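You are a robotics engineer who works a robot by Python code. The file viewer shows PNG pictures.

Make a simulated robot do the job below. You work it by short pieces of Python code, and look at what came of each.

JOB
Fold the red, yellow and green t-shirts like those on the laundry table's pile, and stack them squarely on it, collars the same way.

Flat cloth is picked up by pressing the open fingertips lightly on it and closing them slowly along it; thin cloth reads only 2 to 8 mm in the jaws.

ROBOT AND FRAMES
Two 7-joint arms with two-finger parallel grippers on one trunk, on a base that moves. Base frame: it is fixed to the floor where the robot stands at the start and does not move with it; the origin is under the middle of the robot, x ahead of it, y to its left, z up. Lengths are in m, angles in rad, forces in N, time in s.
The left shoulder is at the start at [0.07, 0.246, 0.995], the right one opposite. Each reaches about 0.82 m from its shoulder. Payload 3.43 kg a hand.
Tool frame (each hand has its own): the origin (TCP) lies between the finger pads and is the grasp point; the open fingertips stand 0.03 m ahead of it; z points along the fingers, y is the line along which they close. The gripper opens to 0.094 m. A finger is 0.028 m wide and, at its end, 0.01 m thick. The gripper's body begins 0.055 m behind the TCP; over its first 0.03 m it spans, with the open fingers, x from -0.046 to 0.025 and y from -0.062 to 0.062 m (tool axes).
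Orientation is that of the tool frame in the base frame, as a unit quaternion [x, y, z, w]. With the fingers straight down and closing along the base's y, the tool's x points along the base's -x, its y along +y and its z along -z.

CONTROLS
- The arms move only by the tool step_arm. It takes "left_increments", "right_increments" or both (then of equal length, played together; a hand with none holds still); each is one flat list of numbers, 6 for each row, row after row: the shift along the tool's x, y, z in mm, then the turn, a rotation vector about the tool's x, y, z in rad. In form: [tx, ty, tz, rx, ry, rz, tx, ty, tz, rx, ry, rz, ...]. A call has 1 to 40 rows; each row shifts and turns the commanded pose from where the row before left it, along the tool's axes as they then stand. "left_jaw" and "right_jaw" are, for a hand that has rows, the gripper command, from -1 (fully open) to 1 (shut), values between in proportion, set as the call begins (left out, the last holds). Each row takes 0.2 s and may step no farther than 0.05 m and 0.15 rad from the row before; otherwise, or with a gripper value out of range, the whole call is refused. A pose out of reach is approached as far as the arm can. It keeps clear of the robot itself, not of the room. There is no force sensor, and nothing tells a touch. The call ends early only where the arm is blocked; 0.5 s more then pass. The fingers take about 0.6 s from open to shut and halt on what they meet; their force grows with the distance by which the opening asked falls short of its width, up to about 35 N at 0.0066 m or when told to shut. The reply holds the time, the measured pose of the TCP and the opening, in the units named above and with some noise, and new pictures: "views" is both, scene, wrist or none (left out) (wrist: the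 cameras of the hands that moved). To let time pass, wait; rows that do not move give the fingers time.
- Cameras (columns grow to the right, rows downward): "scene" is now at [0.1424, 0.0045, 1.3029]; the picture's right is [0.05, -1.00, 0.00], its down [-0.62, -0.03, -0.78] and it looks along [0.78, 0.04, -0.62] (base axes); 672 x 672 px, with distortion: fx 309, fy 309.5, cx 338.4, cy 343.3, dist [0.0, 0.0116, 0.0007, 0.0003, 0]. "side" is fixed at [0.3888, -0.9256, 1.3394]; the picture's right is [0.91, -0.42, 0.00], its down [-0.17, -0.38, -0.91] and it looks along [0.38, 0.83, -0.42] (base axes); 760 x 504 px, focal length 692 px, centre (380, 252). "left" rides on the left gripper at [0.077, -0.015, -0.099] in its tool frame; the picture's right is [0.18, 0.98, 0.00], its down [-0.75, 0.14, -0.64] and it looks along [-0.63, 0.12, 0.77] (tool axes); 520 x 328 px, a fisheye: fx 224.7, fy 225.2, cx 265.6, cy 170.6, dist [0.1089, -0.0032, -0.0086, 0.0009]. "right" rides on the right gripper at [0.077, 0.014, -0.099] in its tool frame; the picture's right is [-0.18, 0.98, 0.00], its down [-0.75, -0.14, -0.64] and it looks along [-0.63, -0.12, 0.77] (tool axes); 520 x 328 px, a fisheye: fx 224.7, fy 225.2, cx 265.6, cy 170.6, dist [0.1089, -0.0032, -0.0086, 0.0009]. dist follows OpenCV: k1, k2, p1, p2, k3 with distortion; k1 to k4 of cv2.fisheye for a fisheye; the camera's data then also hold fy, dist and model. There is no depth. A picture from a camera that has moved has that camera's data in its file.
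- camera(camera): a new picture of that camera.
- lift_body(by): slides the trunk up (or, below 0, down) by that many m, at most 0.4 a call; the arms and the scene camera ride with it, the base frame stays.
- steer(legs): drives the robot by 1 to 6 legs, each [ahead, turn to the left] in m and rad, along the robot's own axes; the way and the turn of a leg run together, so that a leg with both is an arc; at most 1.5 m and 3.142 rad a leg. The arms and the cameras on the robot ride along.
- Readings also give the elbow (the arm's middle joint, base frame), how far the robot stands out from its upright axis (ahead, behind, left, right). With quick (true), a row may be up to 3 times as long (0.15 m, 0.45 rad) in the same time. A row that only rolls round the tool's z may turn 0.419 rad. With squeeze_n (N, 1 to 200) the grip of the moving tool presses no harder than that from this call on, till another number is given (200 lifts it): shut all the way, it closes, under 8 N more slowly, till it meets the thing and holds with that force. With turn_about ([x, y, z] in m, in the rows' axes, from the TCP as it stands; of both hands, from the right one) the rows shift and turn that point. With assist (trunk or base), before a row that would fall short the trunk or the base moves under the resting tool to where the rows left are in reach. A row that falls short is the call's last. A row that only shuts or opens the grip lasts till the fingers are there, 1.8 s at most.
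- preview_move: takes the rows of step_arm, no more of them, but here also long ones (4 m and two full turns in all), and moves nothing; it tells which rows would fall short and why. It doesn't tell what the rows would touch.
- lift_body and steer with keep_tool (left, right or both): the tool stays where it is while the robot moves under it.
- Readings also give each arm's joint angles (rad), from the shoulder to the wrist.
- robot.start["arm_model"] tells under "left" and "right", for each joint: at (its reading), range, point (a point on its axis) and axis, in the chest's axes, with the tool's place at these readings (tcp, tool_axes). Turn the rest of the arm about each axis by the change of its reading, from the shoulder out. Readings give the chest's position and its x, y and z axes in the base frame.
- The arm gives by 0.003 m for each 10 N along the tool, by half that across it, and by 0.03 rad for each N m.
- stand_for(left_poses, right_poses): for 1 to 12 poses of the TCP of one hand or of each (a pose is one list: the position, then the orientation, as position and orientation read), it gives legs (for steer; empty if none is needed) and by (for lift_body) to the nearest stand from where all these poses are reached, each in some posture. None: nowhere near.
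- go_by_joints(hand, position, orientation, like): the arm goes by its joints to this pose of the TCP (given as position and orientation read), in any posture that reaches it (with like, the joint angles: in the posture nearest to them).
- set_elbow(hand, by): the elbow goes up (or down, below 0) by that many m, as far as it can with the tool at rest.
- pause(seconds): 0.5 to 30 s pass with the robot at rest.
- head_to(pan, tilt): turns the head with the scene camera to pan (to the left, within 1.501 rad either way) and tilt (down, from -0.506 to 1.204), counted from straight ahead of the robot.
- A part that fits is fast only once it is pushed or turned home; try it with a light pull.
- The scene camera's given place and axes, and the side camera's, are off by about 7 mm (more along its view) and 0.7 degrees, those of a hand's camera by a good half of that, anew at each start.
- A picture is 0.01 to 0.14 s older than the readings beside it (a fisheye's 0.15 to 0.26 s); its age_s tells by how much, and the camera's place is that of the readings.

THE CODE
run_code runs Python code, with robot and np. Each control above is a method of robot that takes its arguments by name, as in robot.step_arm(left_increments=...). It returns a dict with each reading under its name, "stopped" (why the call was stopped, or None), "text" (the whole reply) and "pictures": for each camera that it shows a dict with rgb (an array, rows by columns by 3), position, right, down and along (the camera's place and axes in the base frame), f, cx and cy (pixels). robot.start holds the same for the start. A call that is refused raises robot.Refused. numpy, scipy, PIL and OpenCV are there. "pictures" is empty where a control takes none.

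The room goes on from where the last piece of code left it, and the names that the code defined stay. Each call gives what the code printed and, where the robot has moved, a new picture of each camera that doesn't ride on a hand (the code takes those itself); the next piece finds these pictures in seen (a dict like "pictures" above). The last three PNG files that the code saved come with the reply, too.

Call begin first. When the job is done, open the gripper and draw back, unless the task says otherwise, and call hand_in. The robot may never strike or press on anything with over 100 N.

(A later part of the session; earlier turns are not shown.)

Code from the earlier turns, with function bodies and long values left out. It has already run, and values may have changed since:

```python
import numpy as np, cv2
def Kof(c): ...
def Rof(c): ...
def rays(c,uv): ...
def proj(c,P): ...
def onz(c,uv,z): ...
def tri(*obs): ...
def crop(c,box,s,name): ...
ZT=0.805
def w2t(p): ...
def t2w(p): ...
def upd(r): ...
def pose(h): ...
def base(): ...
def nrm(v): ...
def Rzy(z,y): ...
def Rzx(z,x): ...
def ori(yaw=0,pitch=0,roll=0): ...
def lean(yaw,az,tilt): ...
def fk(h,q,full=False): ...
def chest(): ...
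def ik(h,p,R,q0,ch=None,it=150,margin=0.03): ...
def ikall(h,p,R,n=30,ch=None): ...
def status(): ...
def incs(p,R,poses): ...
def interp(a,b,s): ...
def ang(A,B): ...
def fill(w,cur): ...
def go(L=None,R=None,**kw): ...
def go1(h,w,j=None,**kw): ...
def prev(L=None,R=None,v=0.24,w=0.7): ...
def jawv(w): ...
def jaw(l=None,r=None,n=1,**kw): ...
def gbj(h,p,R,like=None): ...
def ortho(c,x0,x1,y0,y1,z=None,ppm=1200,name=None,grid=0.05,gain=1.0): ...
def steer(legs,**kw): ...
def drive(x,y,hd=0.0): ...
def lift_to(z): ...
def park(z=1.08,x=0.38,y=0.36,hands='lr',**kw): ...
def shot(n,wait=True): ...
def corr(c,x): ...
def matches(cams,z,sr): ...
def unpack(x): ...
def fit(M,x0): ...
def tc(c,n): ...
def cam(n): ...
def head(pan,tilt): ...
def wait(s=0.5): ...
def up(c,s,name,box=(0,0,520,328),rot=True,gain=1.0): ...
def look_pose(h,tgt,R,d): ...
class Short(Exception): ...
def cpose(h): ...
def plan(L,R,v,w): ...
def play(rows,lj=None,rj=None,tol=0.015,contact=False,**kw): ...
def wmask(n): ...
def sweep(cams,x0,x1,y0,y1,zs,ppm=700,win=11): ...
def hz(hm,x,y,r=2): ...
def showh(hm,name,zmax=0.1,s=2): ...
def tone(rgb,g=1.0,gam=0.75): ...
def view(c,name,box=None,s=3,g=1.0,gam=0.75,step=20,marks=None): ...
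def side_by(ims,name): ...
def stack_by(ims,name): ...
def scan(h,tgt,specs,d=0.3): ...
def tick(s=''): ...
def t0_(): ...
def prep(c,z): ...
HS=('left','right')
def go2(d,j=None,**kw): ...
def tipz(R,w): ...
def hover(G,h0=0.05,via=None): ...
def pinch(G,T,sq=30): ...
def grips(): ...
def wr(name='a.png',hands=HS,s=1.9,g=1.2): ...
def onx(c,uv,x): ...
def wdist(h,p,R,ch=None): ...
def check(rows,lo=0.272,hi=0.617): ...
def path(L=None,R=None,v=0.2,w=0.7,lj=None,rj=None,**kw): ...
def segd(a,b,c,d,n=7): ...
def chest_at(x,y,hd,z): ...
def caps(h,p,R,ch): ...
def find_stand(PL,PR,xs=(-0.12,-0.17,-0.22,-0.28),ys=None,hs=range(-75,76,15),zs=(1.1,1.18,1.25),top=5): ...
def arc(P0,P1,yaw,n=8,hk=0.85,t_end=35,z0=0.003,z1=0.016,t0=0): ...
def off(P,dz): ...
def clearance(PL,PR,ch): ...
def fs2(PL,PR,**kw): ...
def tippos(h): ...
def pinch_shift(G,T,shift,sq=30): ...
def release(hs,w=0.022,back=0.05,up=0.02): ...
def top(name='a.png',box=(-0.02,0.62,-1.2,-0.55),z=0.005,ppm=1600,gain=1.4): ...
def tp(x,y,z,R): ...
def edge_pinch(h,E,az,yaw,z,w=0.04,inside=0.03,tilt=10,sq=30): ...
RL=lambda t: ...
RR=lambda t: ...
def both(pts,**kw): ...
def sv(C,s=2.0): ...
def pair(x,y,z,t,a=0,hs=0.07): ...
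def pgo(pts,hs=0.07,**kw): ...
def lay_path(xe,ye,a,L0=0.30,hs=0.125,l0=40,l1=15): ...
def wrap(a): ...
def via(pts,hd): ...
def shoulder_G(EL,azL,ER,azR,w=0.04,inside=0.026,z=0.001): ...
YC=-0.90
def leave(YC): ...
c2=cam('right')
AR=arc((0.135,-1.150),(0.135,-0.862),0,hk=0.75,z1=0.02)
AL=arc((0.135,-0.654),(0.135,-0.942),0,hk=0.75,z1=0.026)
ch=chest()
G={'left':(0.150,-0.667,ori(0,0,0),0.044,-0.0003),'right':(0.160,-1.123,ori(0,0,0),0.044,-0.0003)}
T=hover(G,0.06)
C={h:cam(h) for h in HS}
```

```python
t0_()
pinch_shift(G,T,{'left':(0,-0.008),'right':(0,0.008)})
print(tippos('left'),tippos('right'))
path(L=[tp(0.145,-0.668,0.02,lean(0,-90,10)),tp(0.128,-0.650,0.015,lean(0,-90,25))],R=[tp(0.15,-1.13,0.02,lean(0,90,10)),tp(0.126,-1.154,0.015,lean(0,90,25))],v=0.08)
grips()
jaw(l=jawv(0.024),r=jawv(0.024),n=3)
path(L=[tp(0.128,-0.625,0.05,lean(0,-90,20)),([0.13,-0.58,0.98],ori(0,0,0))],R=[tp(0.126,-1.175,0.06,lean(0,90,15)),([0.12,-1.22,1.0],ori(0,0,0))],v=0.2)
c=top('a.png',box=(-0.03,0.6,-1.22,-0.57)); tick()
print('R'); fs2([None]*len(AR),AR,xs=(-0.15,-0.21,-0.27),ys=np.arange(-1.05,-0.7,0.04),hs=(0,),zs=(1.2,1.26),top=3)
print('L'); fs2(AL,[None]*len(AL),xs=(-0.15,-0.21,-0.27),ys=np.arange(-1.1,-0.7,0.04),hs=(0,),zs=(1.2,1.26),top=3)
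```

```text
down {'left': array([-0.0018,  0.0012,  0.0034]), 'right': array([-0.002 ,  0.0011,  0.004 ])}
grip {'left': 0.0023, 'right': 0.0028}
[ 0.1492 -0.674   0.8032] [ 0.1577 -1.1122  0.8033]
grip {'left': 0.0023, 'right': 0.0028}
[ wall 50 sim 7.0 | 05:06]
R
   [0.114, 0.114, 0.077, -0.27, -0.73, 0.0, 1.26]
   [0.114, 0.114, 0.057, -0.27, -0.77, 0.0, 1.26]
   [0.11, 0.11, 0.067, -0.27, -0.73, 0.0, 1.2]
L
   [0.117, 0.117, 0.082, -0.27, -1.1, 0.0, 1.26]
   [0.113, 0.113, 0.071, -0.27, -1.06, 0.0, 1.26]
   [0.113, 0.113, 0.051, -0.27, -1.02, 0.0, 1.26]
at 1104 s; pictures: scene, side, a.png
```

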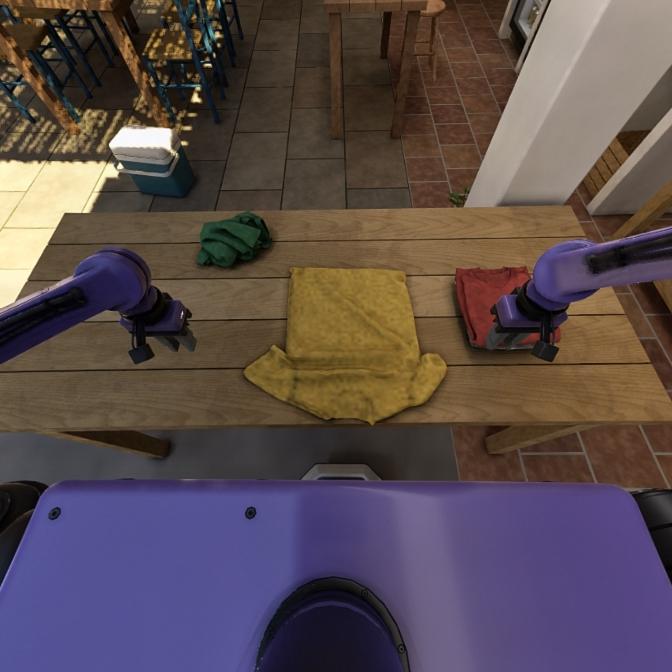

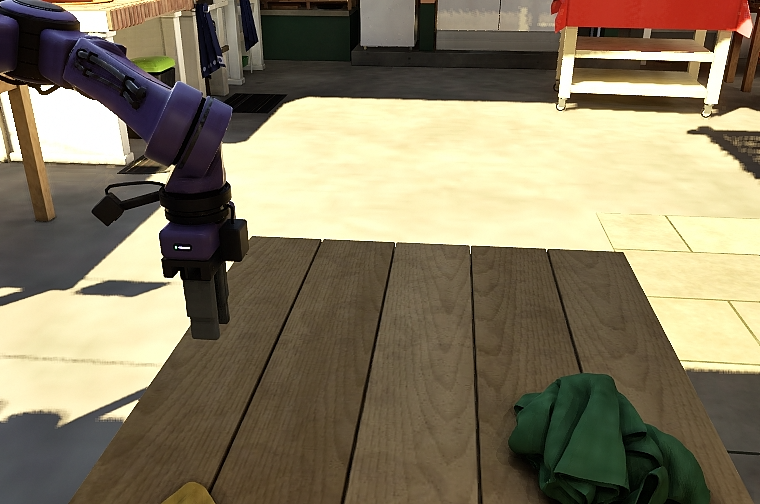

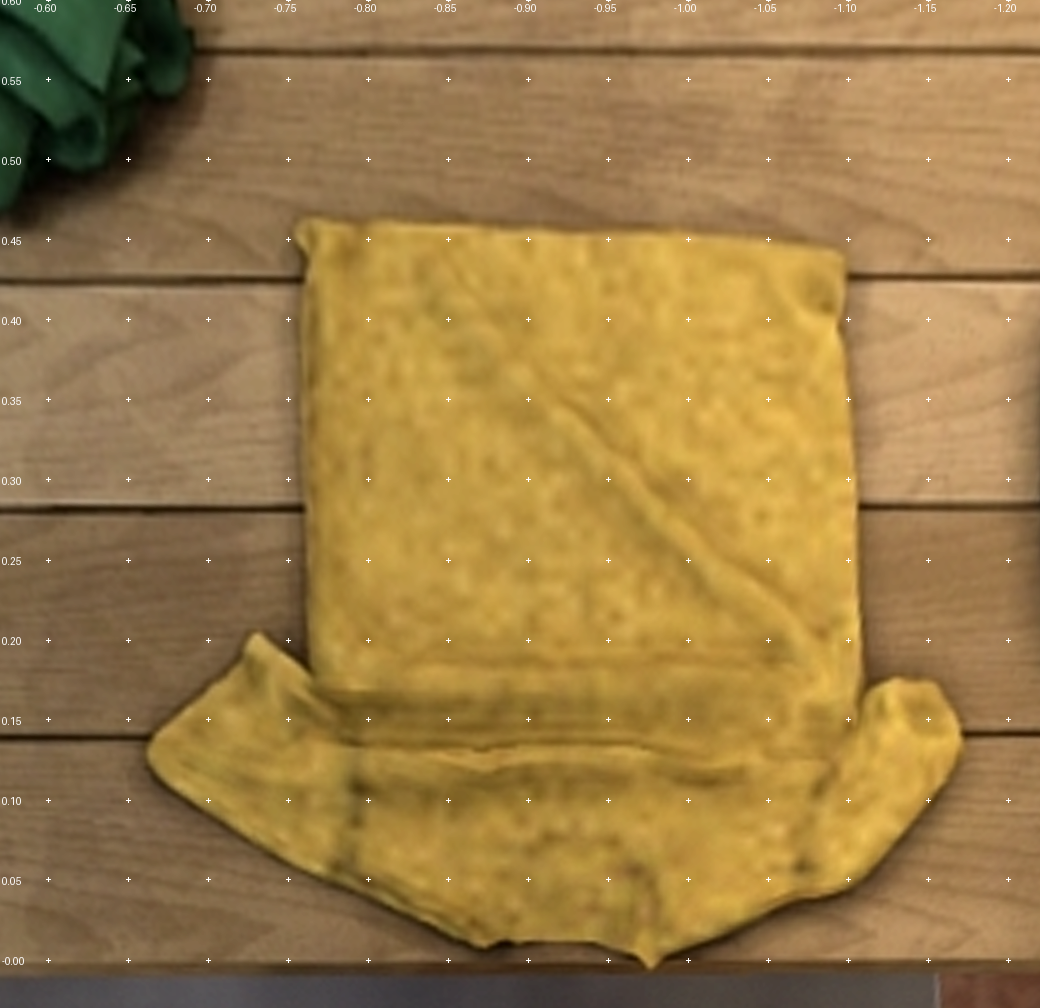

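```python
t0_()
path(L=[([0.16,-0.62,1.0],lean(-60,0,0))],R=[([0.16,-1.18,1.02],lean(60,0,0))],v=0.24)
via([(-0.13,-0.928)],0); lift_to(1.2)
G,S=shoulder_G((0.461,-0.815),180,(0.449,-1.035),176,w=0.04,inside=0.026)
for h in HS: print(wdist(h,np.array([0.52,G[h][1],0.84]),G[h][2]))
T=hover(G,0.06,via=0.95); wait()
C={h:cam(h) for h in HS}
stack_by([view(C[h],None,s=2.2,marks=[np.r_[T[h][:2]+[k,0],ZT+0.003] for k in(-0.02,0,0.02)]) for h in HS],'a.png')
status(); tick()
```

```text
legs [[0.0, -0.179], [0.15, 0.0], [0.0, 0.191]]
base [-0.1304 -0.9289 -0.005 ]
0.617825197090262
0.619091329841979
L [ 0.4535 -0.8132  0.8809] z [ 0.  0. -1.] y [1. 0. 0.] grip 0.0397 q [ 1.05  0.36  2.    1.23 -1.46 -1.97 -0.18] elb [ 0.19 -0.6   1.07]
R [ 0.4427 -1.0335  0.8792] z [ 0.  0. -1.] y [-1.    0.08 -0.  ] grip 0.0399 q [ 1.84  0.18  0.7   1.27 -0.67 -1.09 -0.44] elb [ 0.22 -1.21  1.26]
base [-0.1304 -0.9289 -0.005 ] chest z 1.2003 t 1114.8
[ wall 16 sim 11.1 | 05:07]
at 1115 s; pictures: scene, side, a.png
```

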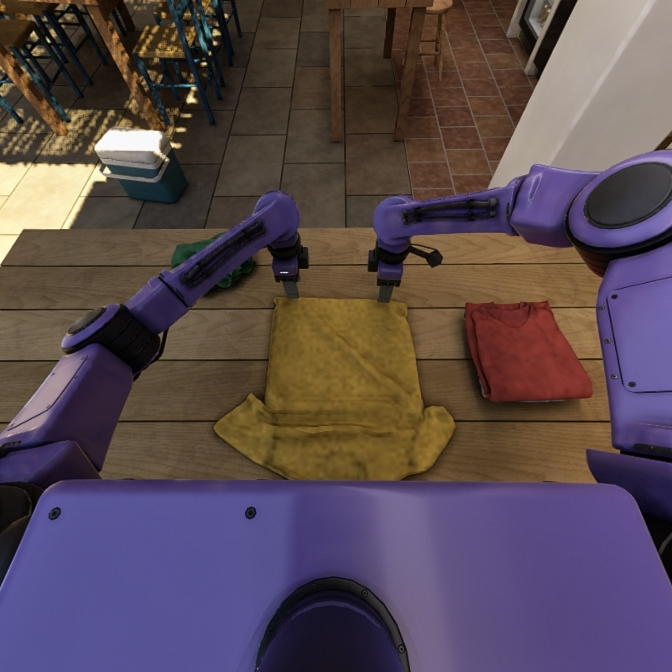

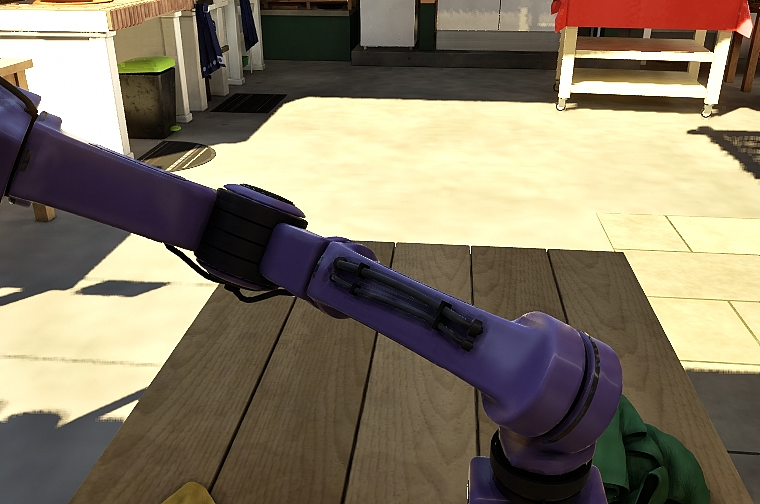

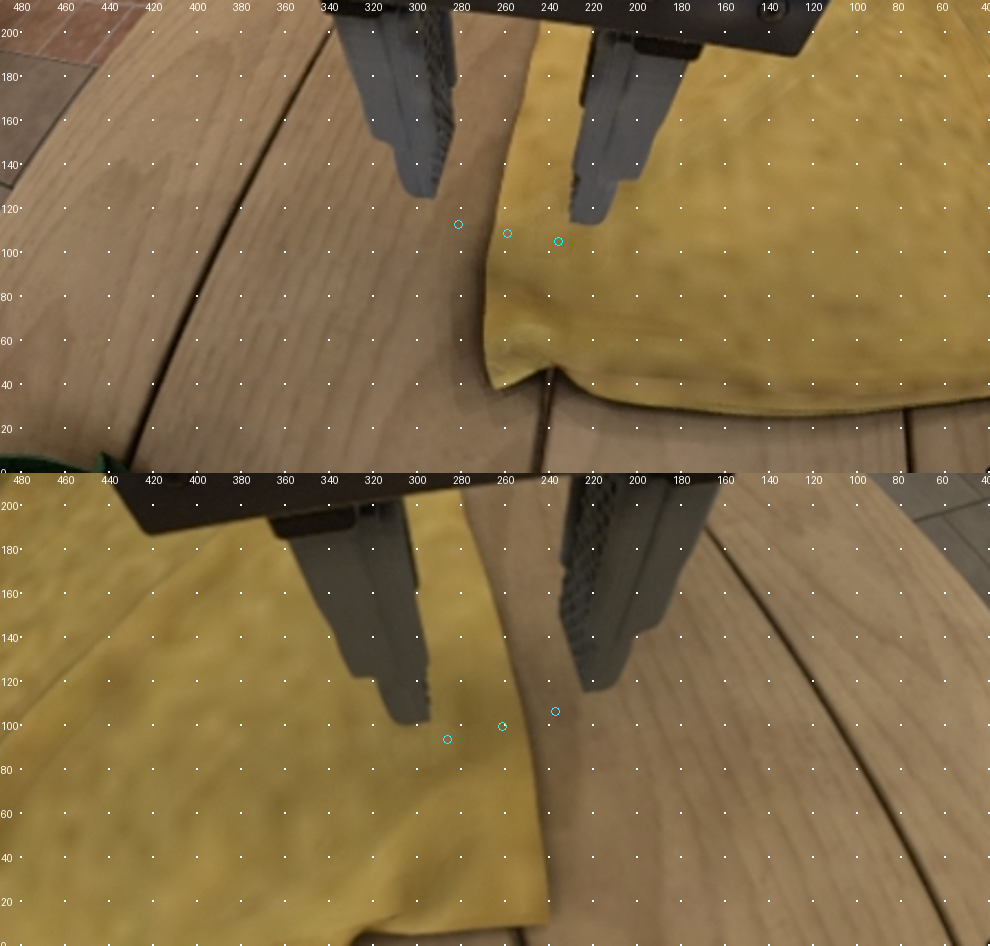

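```python
t0_()
for h in HS: T[h][2]-=0.001
pinch_shift(G,T,S)
pl,pr=tippos('left'),tippos('right'); print(pl,pr)
path(L=[tp(0.485,-0.812,0.008,lean(-90,0,0))],R=[tp(0.483,-1.036,0.008,lean(90,0,0))],v=0.06)
c=top('a.png',box=(-0.03,0.6,-1.22,-0.57)); grips(); tick()
```

```text
down {'left': array([-0.0003, -0.0003,  0.0033]), 'right': array([-0.0005, -0.0001,  0.0015])}
grip {'left': 0.0023, 'right': 0.0026}
[ 0.4593 -0.8163  0.8011] [ 0.4495 -1.0351  0.8024]
grip {'left': 0.0019, 'right': 0.0026}
[ wall 38 sim 3.9 | 05:07]
at 1119 s; pictures: scene, side, a.png
```

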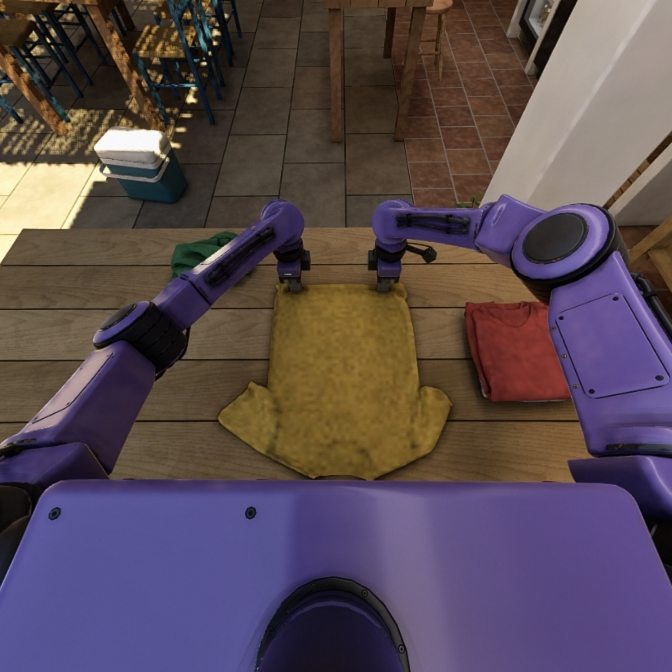

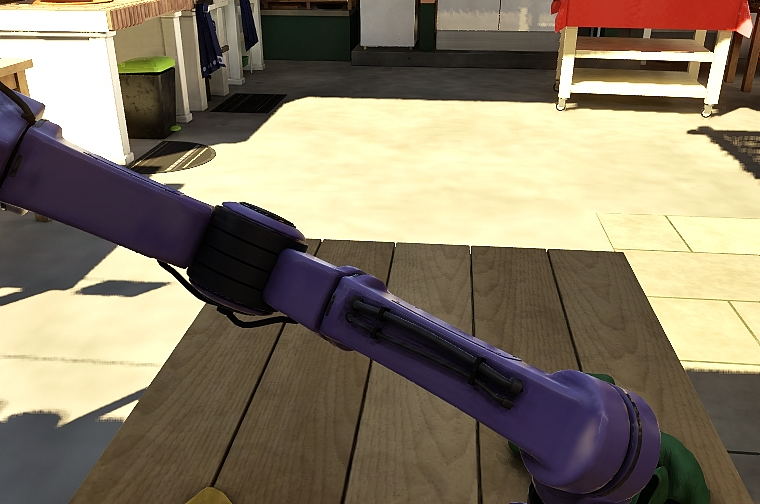

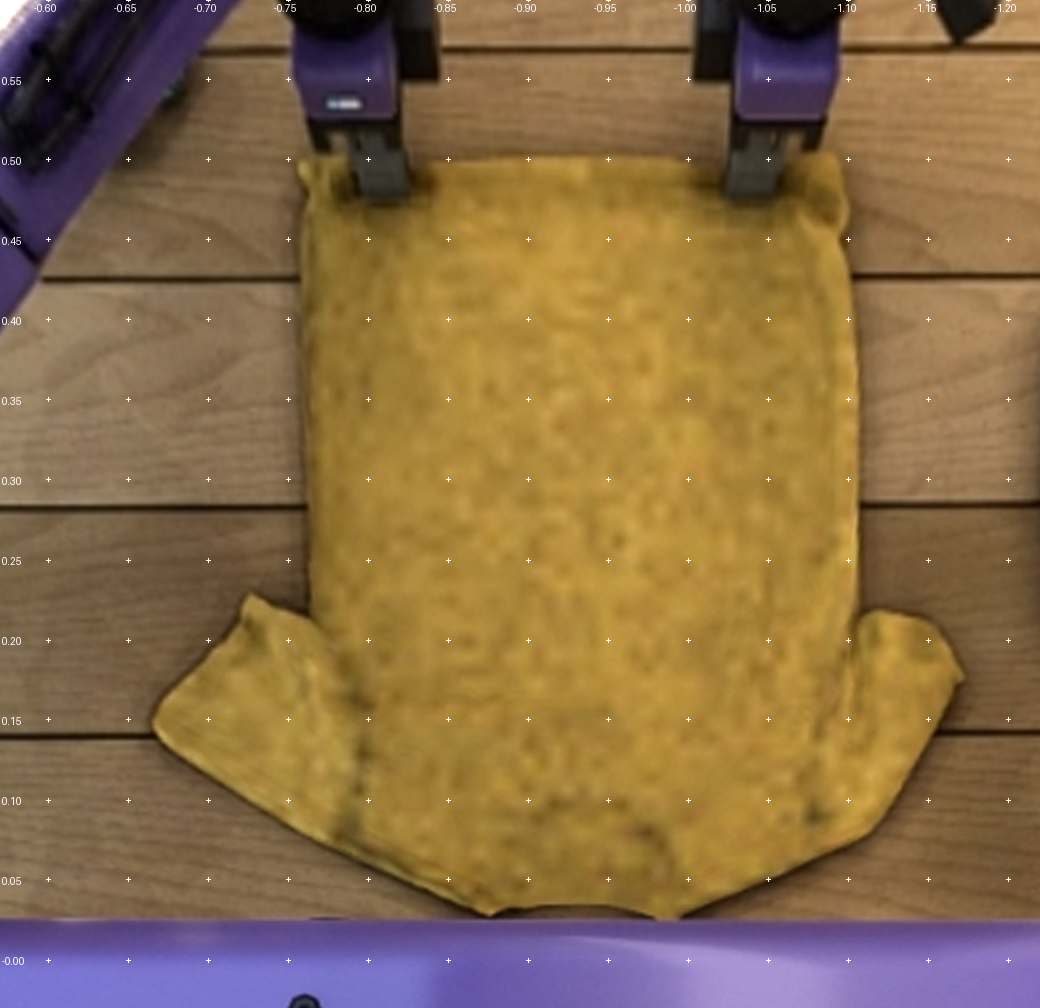

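```python
t0_()
jaw(l=jawv(0.022),r=jawv(0.022),n=3)
path(L=[tp(0.485,-0.812,0.06,lean(-90,0,0)),([0.25,-0.60,1.0],lean(-40,0,0))],R=[tp(0.483,-1.036,0.06,lean(90,0,0)),([0.25,-1.15,1.0],lean(20,0,0))],v=0.24)
lift_to(1.26)
Yc=-0.932
steer([[-0.3,0]]); via([(-0.25,-0.80)],0)
c=top('a.png',box=(-0.03,0.6,-1.25,-0.6))
G={'right':(0.140,-1.143,ori(0,0,0),0.044,-0.0003)}
T=hover(G,0.06,via=0.95); wait()
C={h:cam(h) for h in G}
stack_by([view(C[h],None,s=2.2,marks=[np.r_[T[h][:2]+[0,k],ZT+0.003] for k in(-0.022,0,0.022)]) for h in G],'b.png')
status(); tick()
```

```text
legs [[0.0, 0.631], [0.218, 0.0], [0.0, -0.631]]
base [-0.2499 -0.7996 -0.002 ]
L [ 0.1264 -0.4708  1.0591] z [ 0.  0. -1.] y [0.64 0.76 0.  ] grip 0.0221 q [ 1.    1.52  2.12  2.27 -0.99 -1.92  0.66] elb [-0.14 -0.26  1.25]
R [ 0.14   -1.1417  0.8786] z [ 0.01 -0.   -1.  ] y [ 0.  1. -0.] grip 0.0434 q [ 2.2   0.43 -0.07  2.01 -0.93 -0.26  0.65] elb [ 0.05 -1.17  1.39]
base [-0.2499 -0.7995 -0.002 ] chest z 1.259 t 1135.6
[ wall 40 sim 16.9 | 05:08]
at 1136 s; pictures: scene, side, a.png, b.png
```

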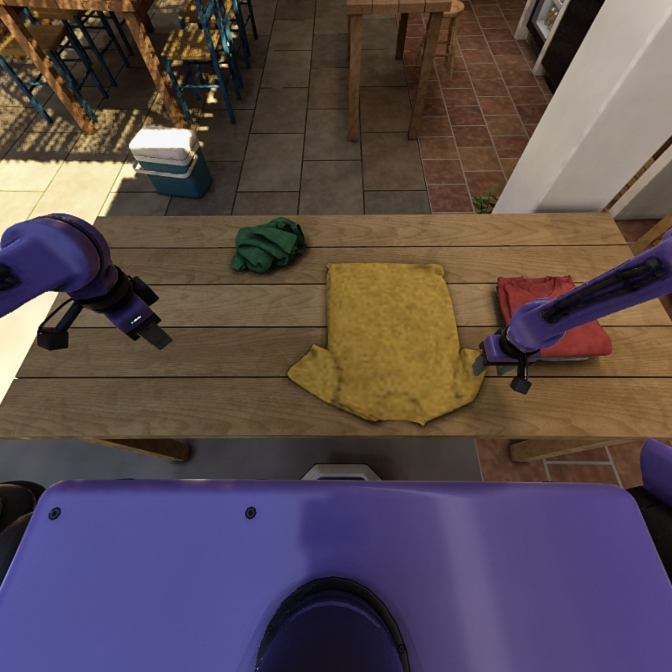

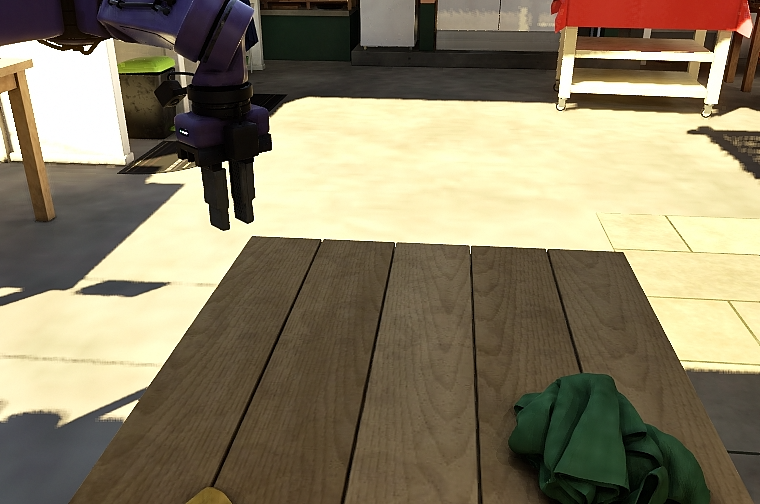

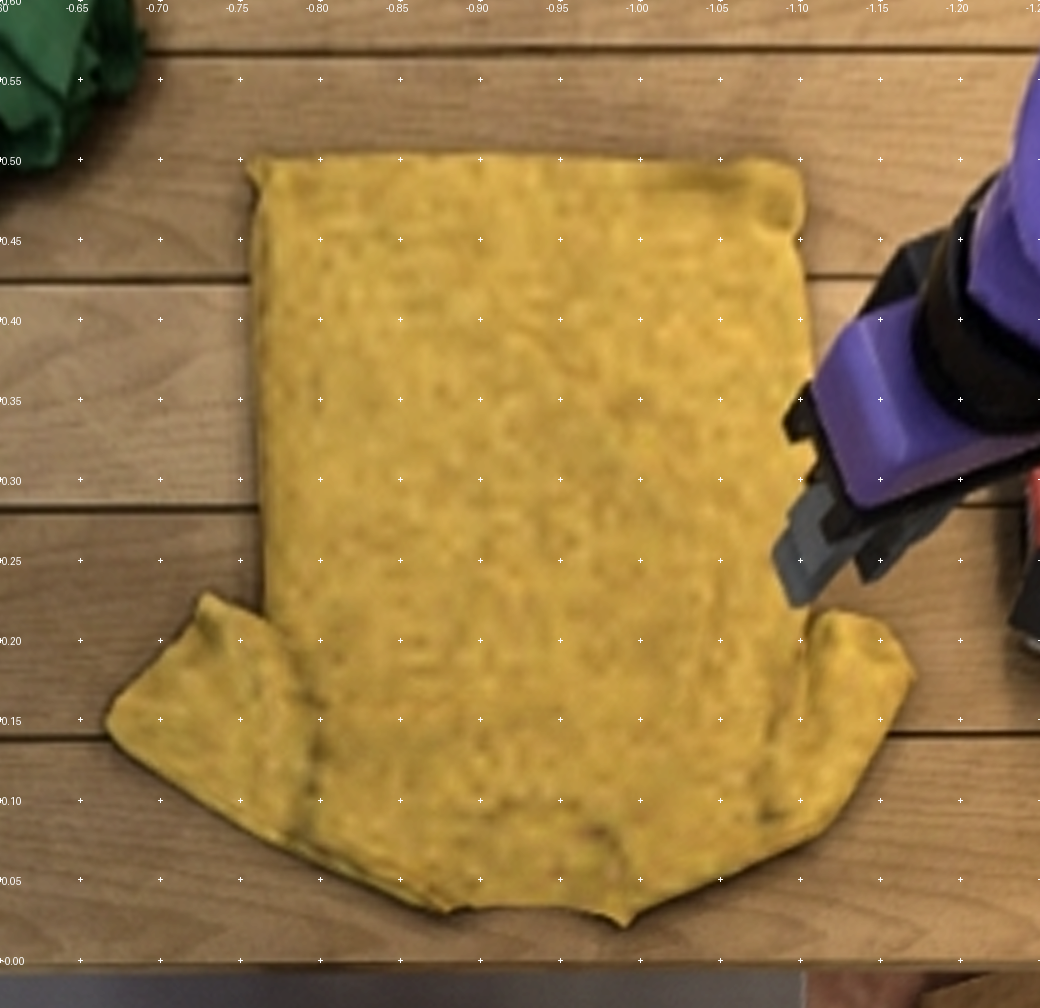

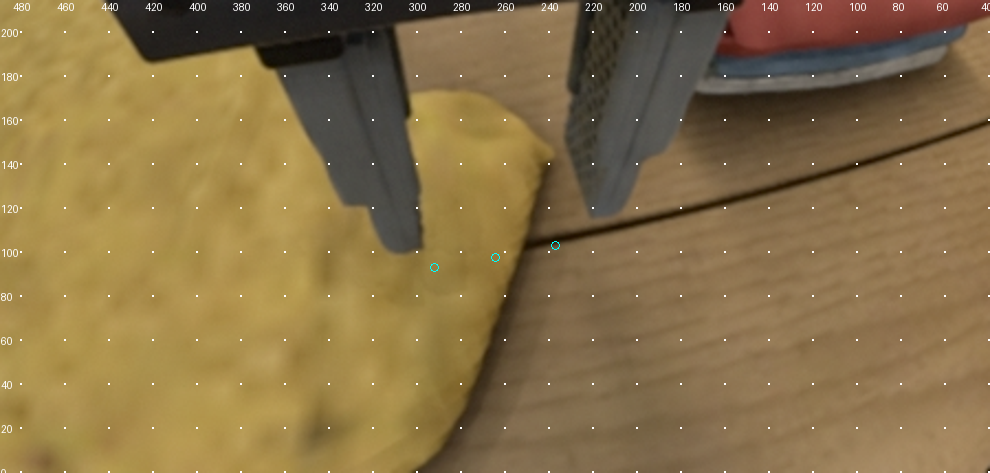

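```python
t0_()
pinch_shift(G,T,{'right':(0,0.014)})
p=tippos('right'); print(p)
A=arc((0.14,p[1]+0.003),(0.138,-0.945),0,hk=0.8,z1=0.02)
go1('right',A[1:],v=0.16)
grips(); c=top('a.png',box=(-0.03,0.6,-1.25,-0.6)); wr('b.png',hands=('right',),s=2.2); tick()
```

```text
down {'right': array([ 0.0008, -0.0005,  0.0043])}
grip {'left': 0.0221, 'right': 0.0046}
[ 0.1414 -1.1287  0.8046]
grip {'left': 0.0221, 'right': 0.0041}
[ wall 64 sim 7.1 | 05:10]
at 1143 s; pictures: scene, side, a.png, b.png
```

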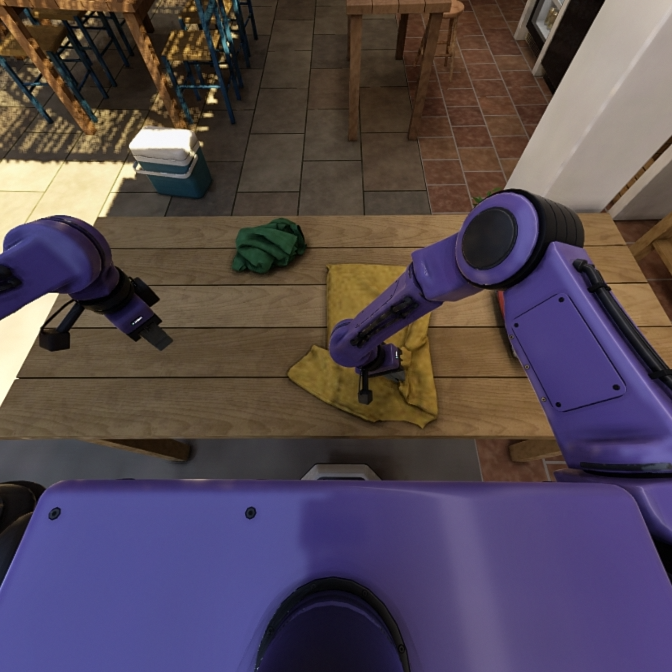

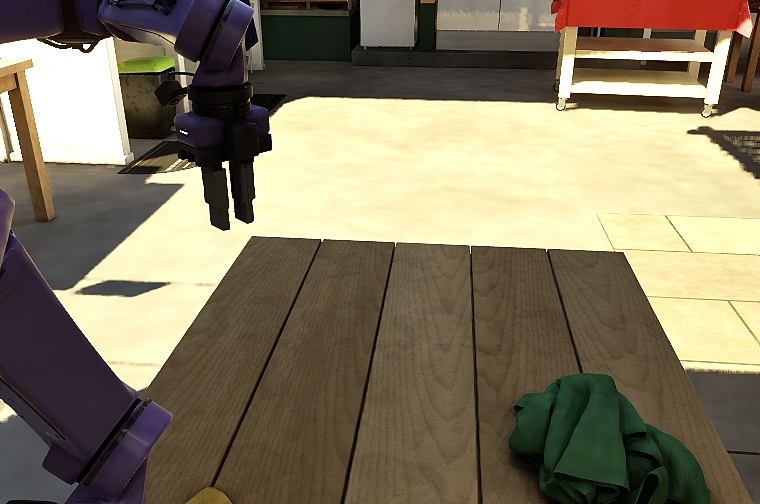

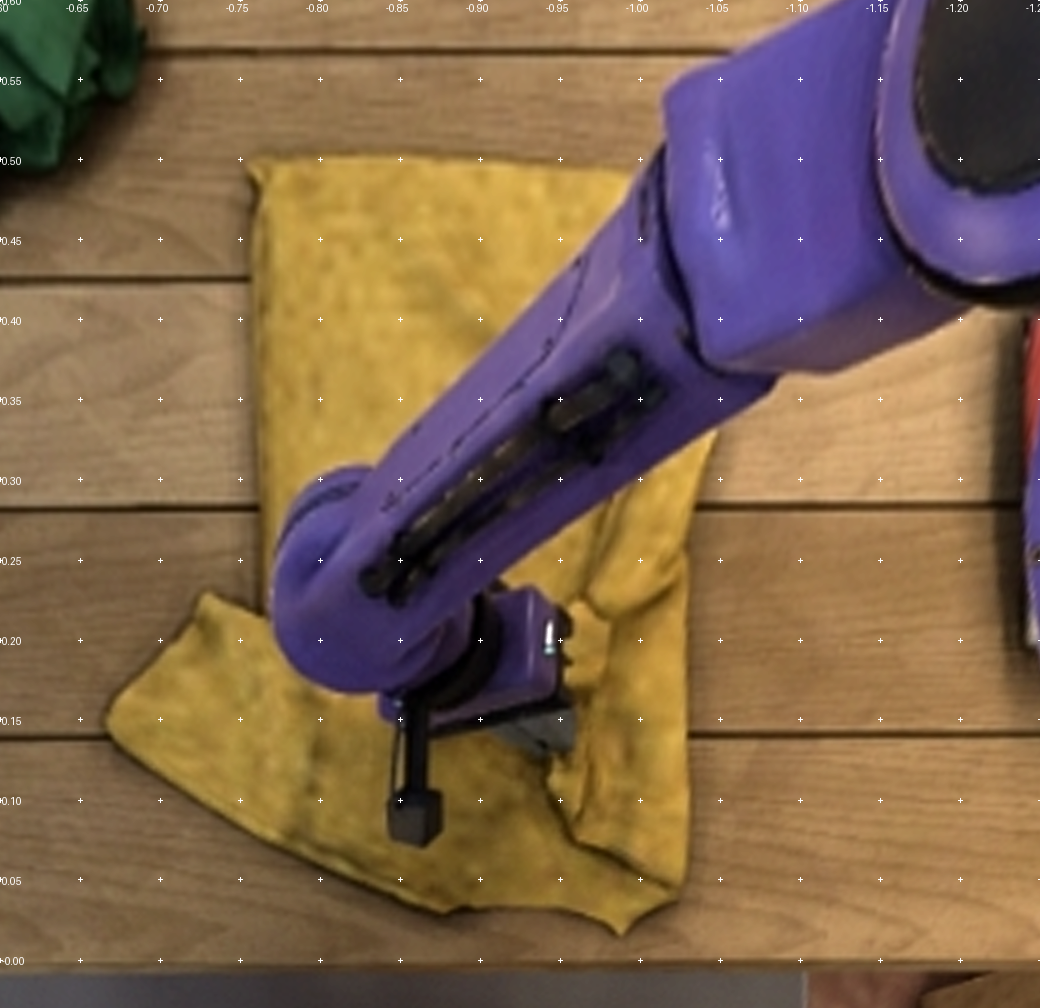

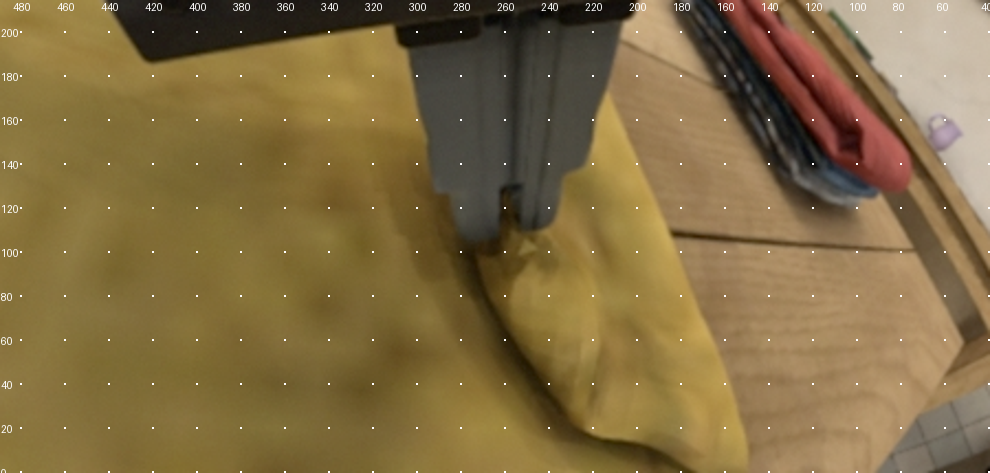

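```python
t0_()
release(['right'])
go1('right',([0.16,-0.96,0.93],ori(0,0,0)),j=-1,v=0.24); wait(); c1=cam('right'); view(c1,'b.png',s=2.2)
go1('right',([0.2,-0.99,0.93],ori(0,0,0)),v=0.24); wait(); c2=cam('right')
go1('right',([0.14,-1.22,1.0],ori(0,0,0)),v=0.24)
c=top('a.png',box=(-0.03,0.6,-1.25,-0.6)); 
hm=sweep([c1,c2],0.05,0.26,-1.06,-0.88,ZT+np.arange(0,0.045,0.0015),ppm=1200); showh(hm,'c.png',zmax=0.04,s=3)
tick()
```

```text
[ wall 37 sim 9.0 | 05:11]
at 1152 s; pictures: scene, side, b.png, a.png, c.png
```

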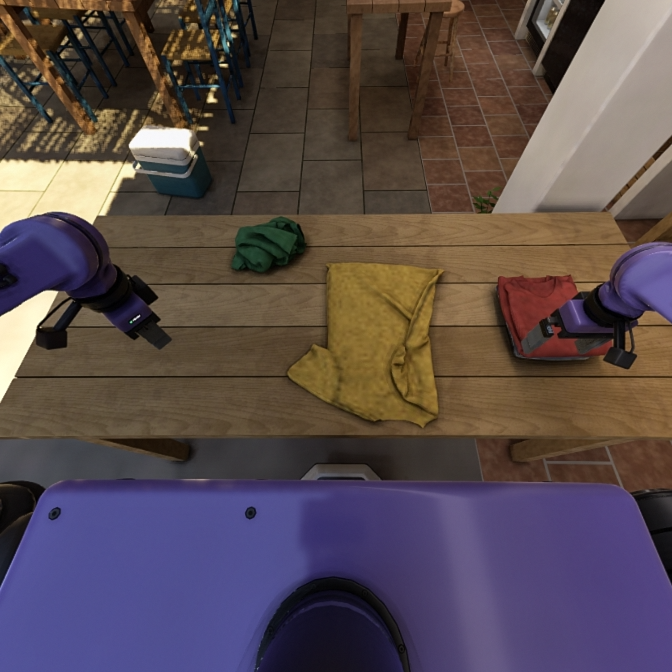

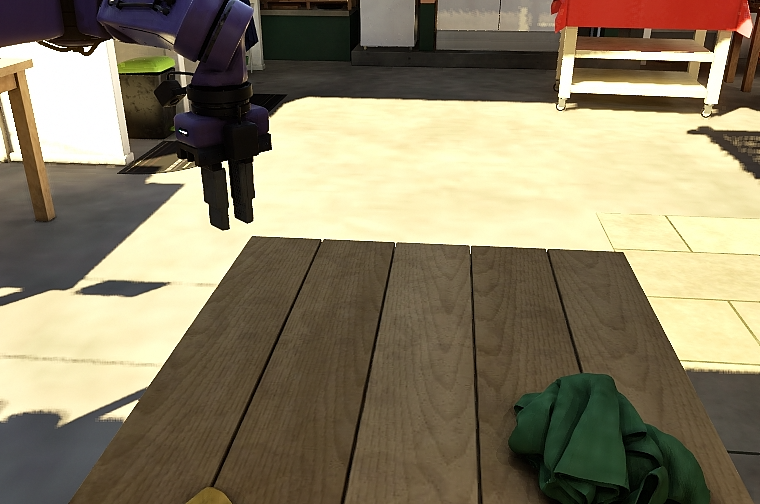

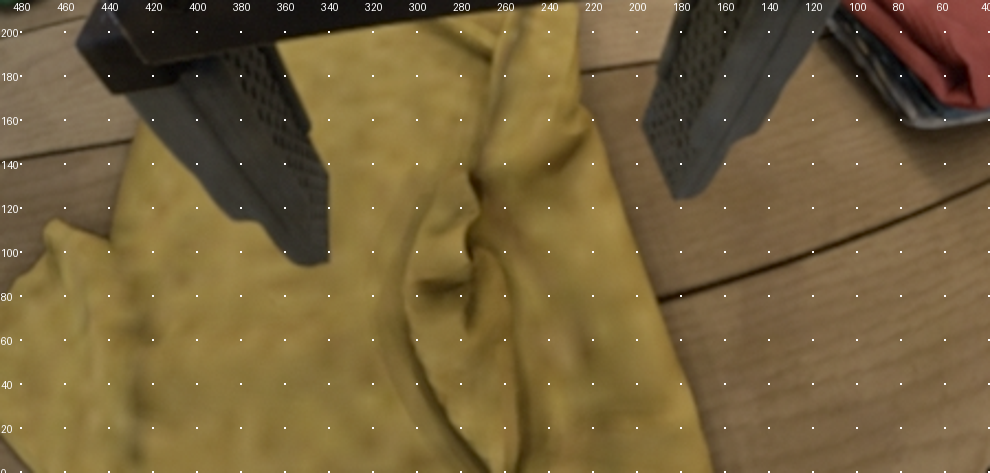

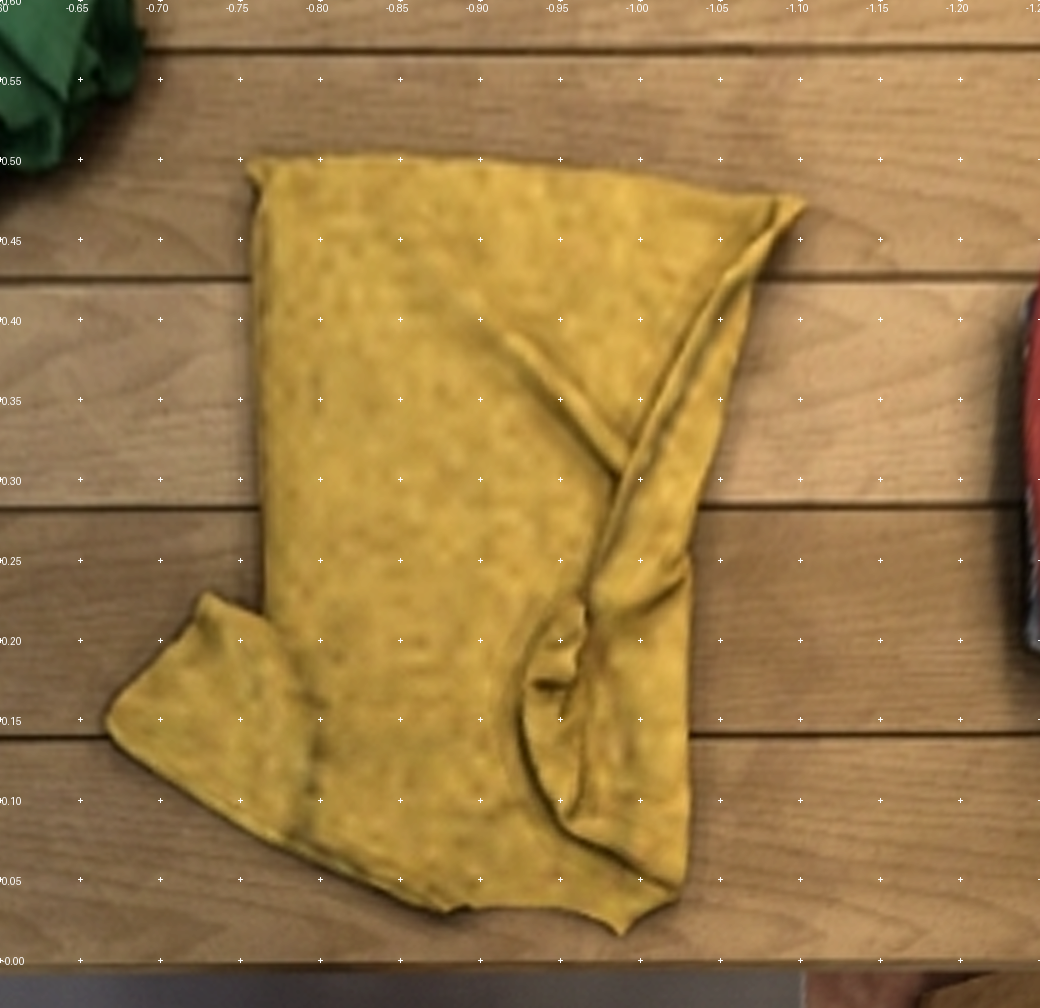

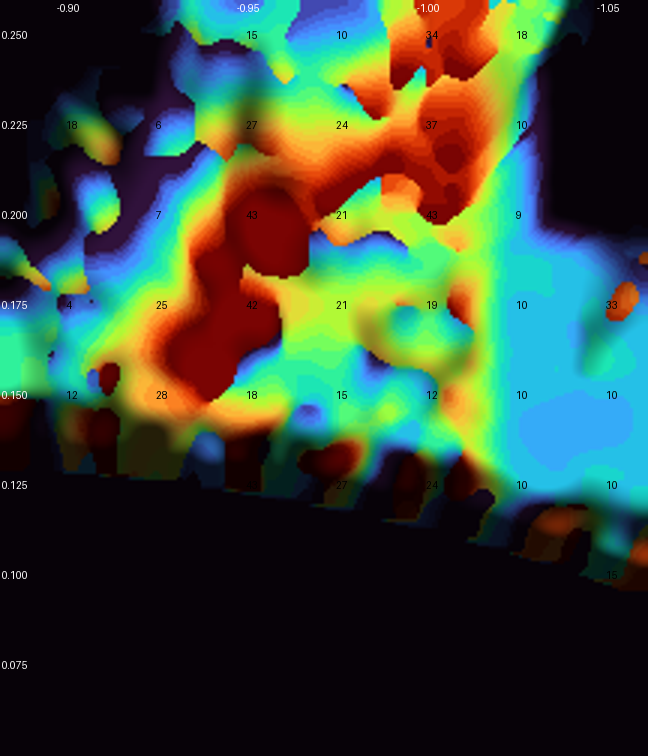

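```python
t0_()
V=[]
for p,R in (([0.15,-0.985,0.905],lean(80,80,15)),([0.13,-0.955,0.90],lean(10,10,10))):
    go1('right',(p+np.array([0,0,0.03]),R),v=0.24); go1('right',(p,R),v=0.15); wait(); V.append(cam('right'))
stack_by([view(c,None,box=(130,30,410,200),s=3.6) for c in V],'a.png'); tick()
```

```text
[ wall 12 sim 8.7 | 05:11]
at 1160 s; pictures: scene, side, a.png
```

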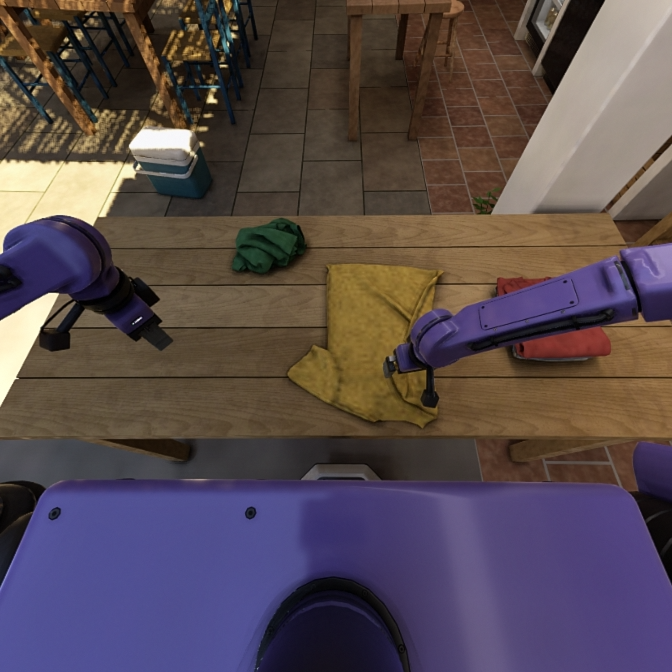

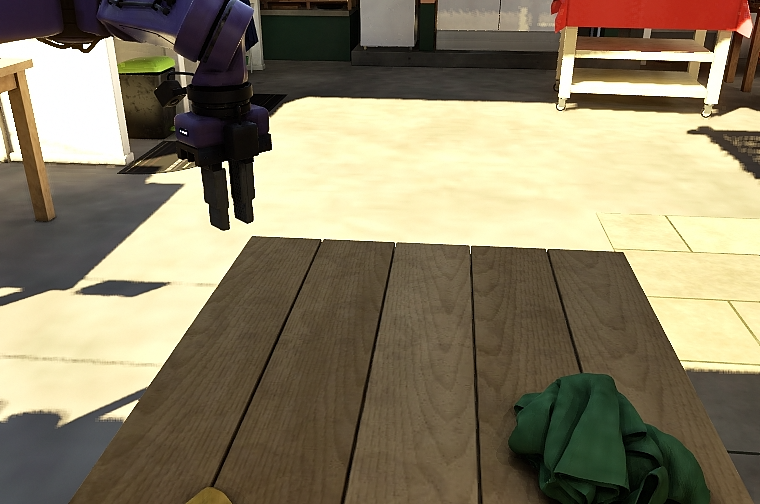

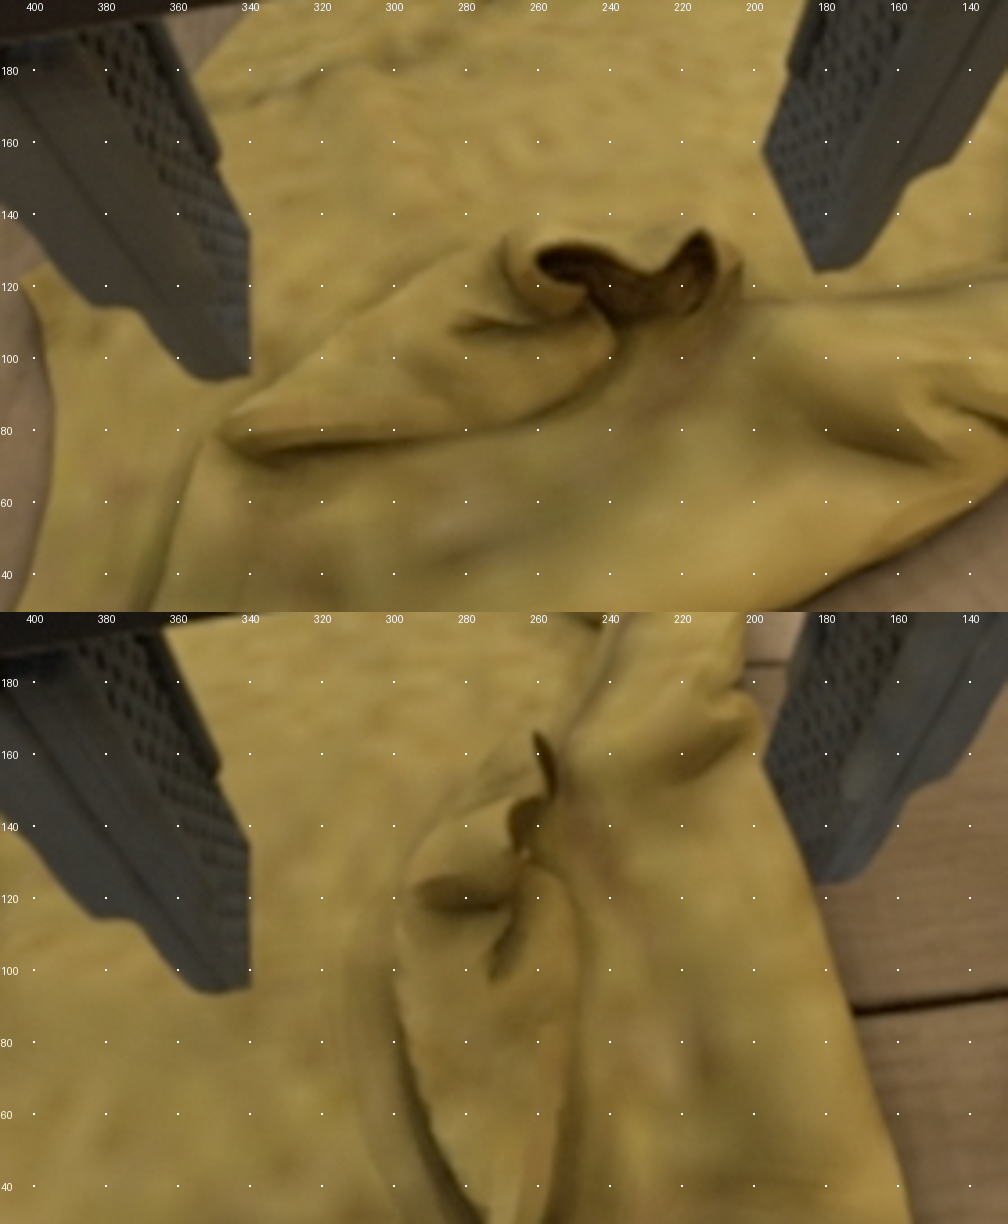

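```python
for nm,o in (('tip',[(V[0],(240,106)),(V[1],(256,128))]),('low',[(V[0],(214,135)),(V[1],(260,166))]),('crease end',[(V[0],(283,109)),(V[1],(272,97))]),('hump',[(V[0],(253,132)),(V[1],(265,147))]),('seam',[(V[0],(270,82)),(V[1],(249,100))])):
    p,e=tri(*o); print(nm,(p-[0,0,ZT]).round(4),np.round(e,4))
```

```text
tip [ 0.1746 -0.9607  0.0246] [0.0009 0.0009]
low [ 0.1988 -0.9587  0.0478] [0.0002 0.0002]
crease end [ 0.1414 -0.9467  0.0285] [0.0012 0.0012]
hump [ 0.1669 -0.9545  0.0554] [0.001 0.001]
seam [ 0.1467 -0.9667  0.0181] [0.0018 0.0018]
at 1160 s; pictures: none, as the robot has not moved
```

```python
t0_()
R=lean(90,0,0)
go1('right',tp(0.166,-0.957,0.10,R),j=jawv(0.042),v=0.24)
go1('right',tp(0.166,-0.957,0.033,R),v=0.1)
jaw(r=1,squeeze_n=30); grips()
go1('right',[tp(0.164,-0.94,0.045,R),tp(0.16,-0.915,0.036,lean(80,-90,15)),tp(0.158,-0.900,0.022,lean(70,-90,30))],v=0.08)
grips(); wr('b.png',hands=('right',),s=2.2)
release(['right'])
go1('right',([0.16,-1.22,1.0],ori(0,0,0)),v=0.24)
c=top('a.png',box=(-0.03,0.6,-1.25,-0.6)); tick()
```

```text
grip {'left': 0.0221, 'right': 0.0023}
grip {'left': 0.0221, 'right': 0.0023}
[ wall 113 sim 17.8 | 05:14]
at 1178 s; pictures: scene, side, b.png, a.png
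```

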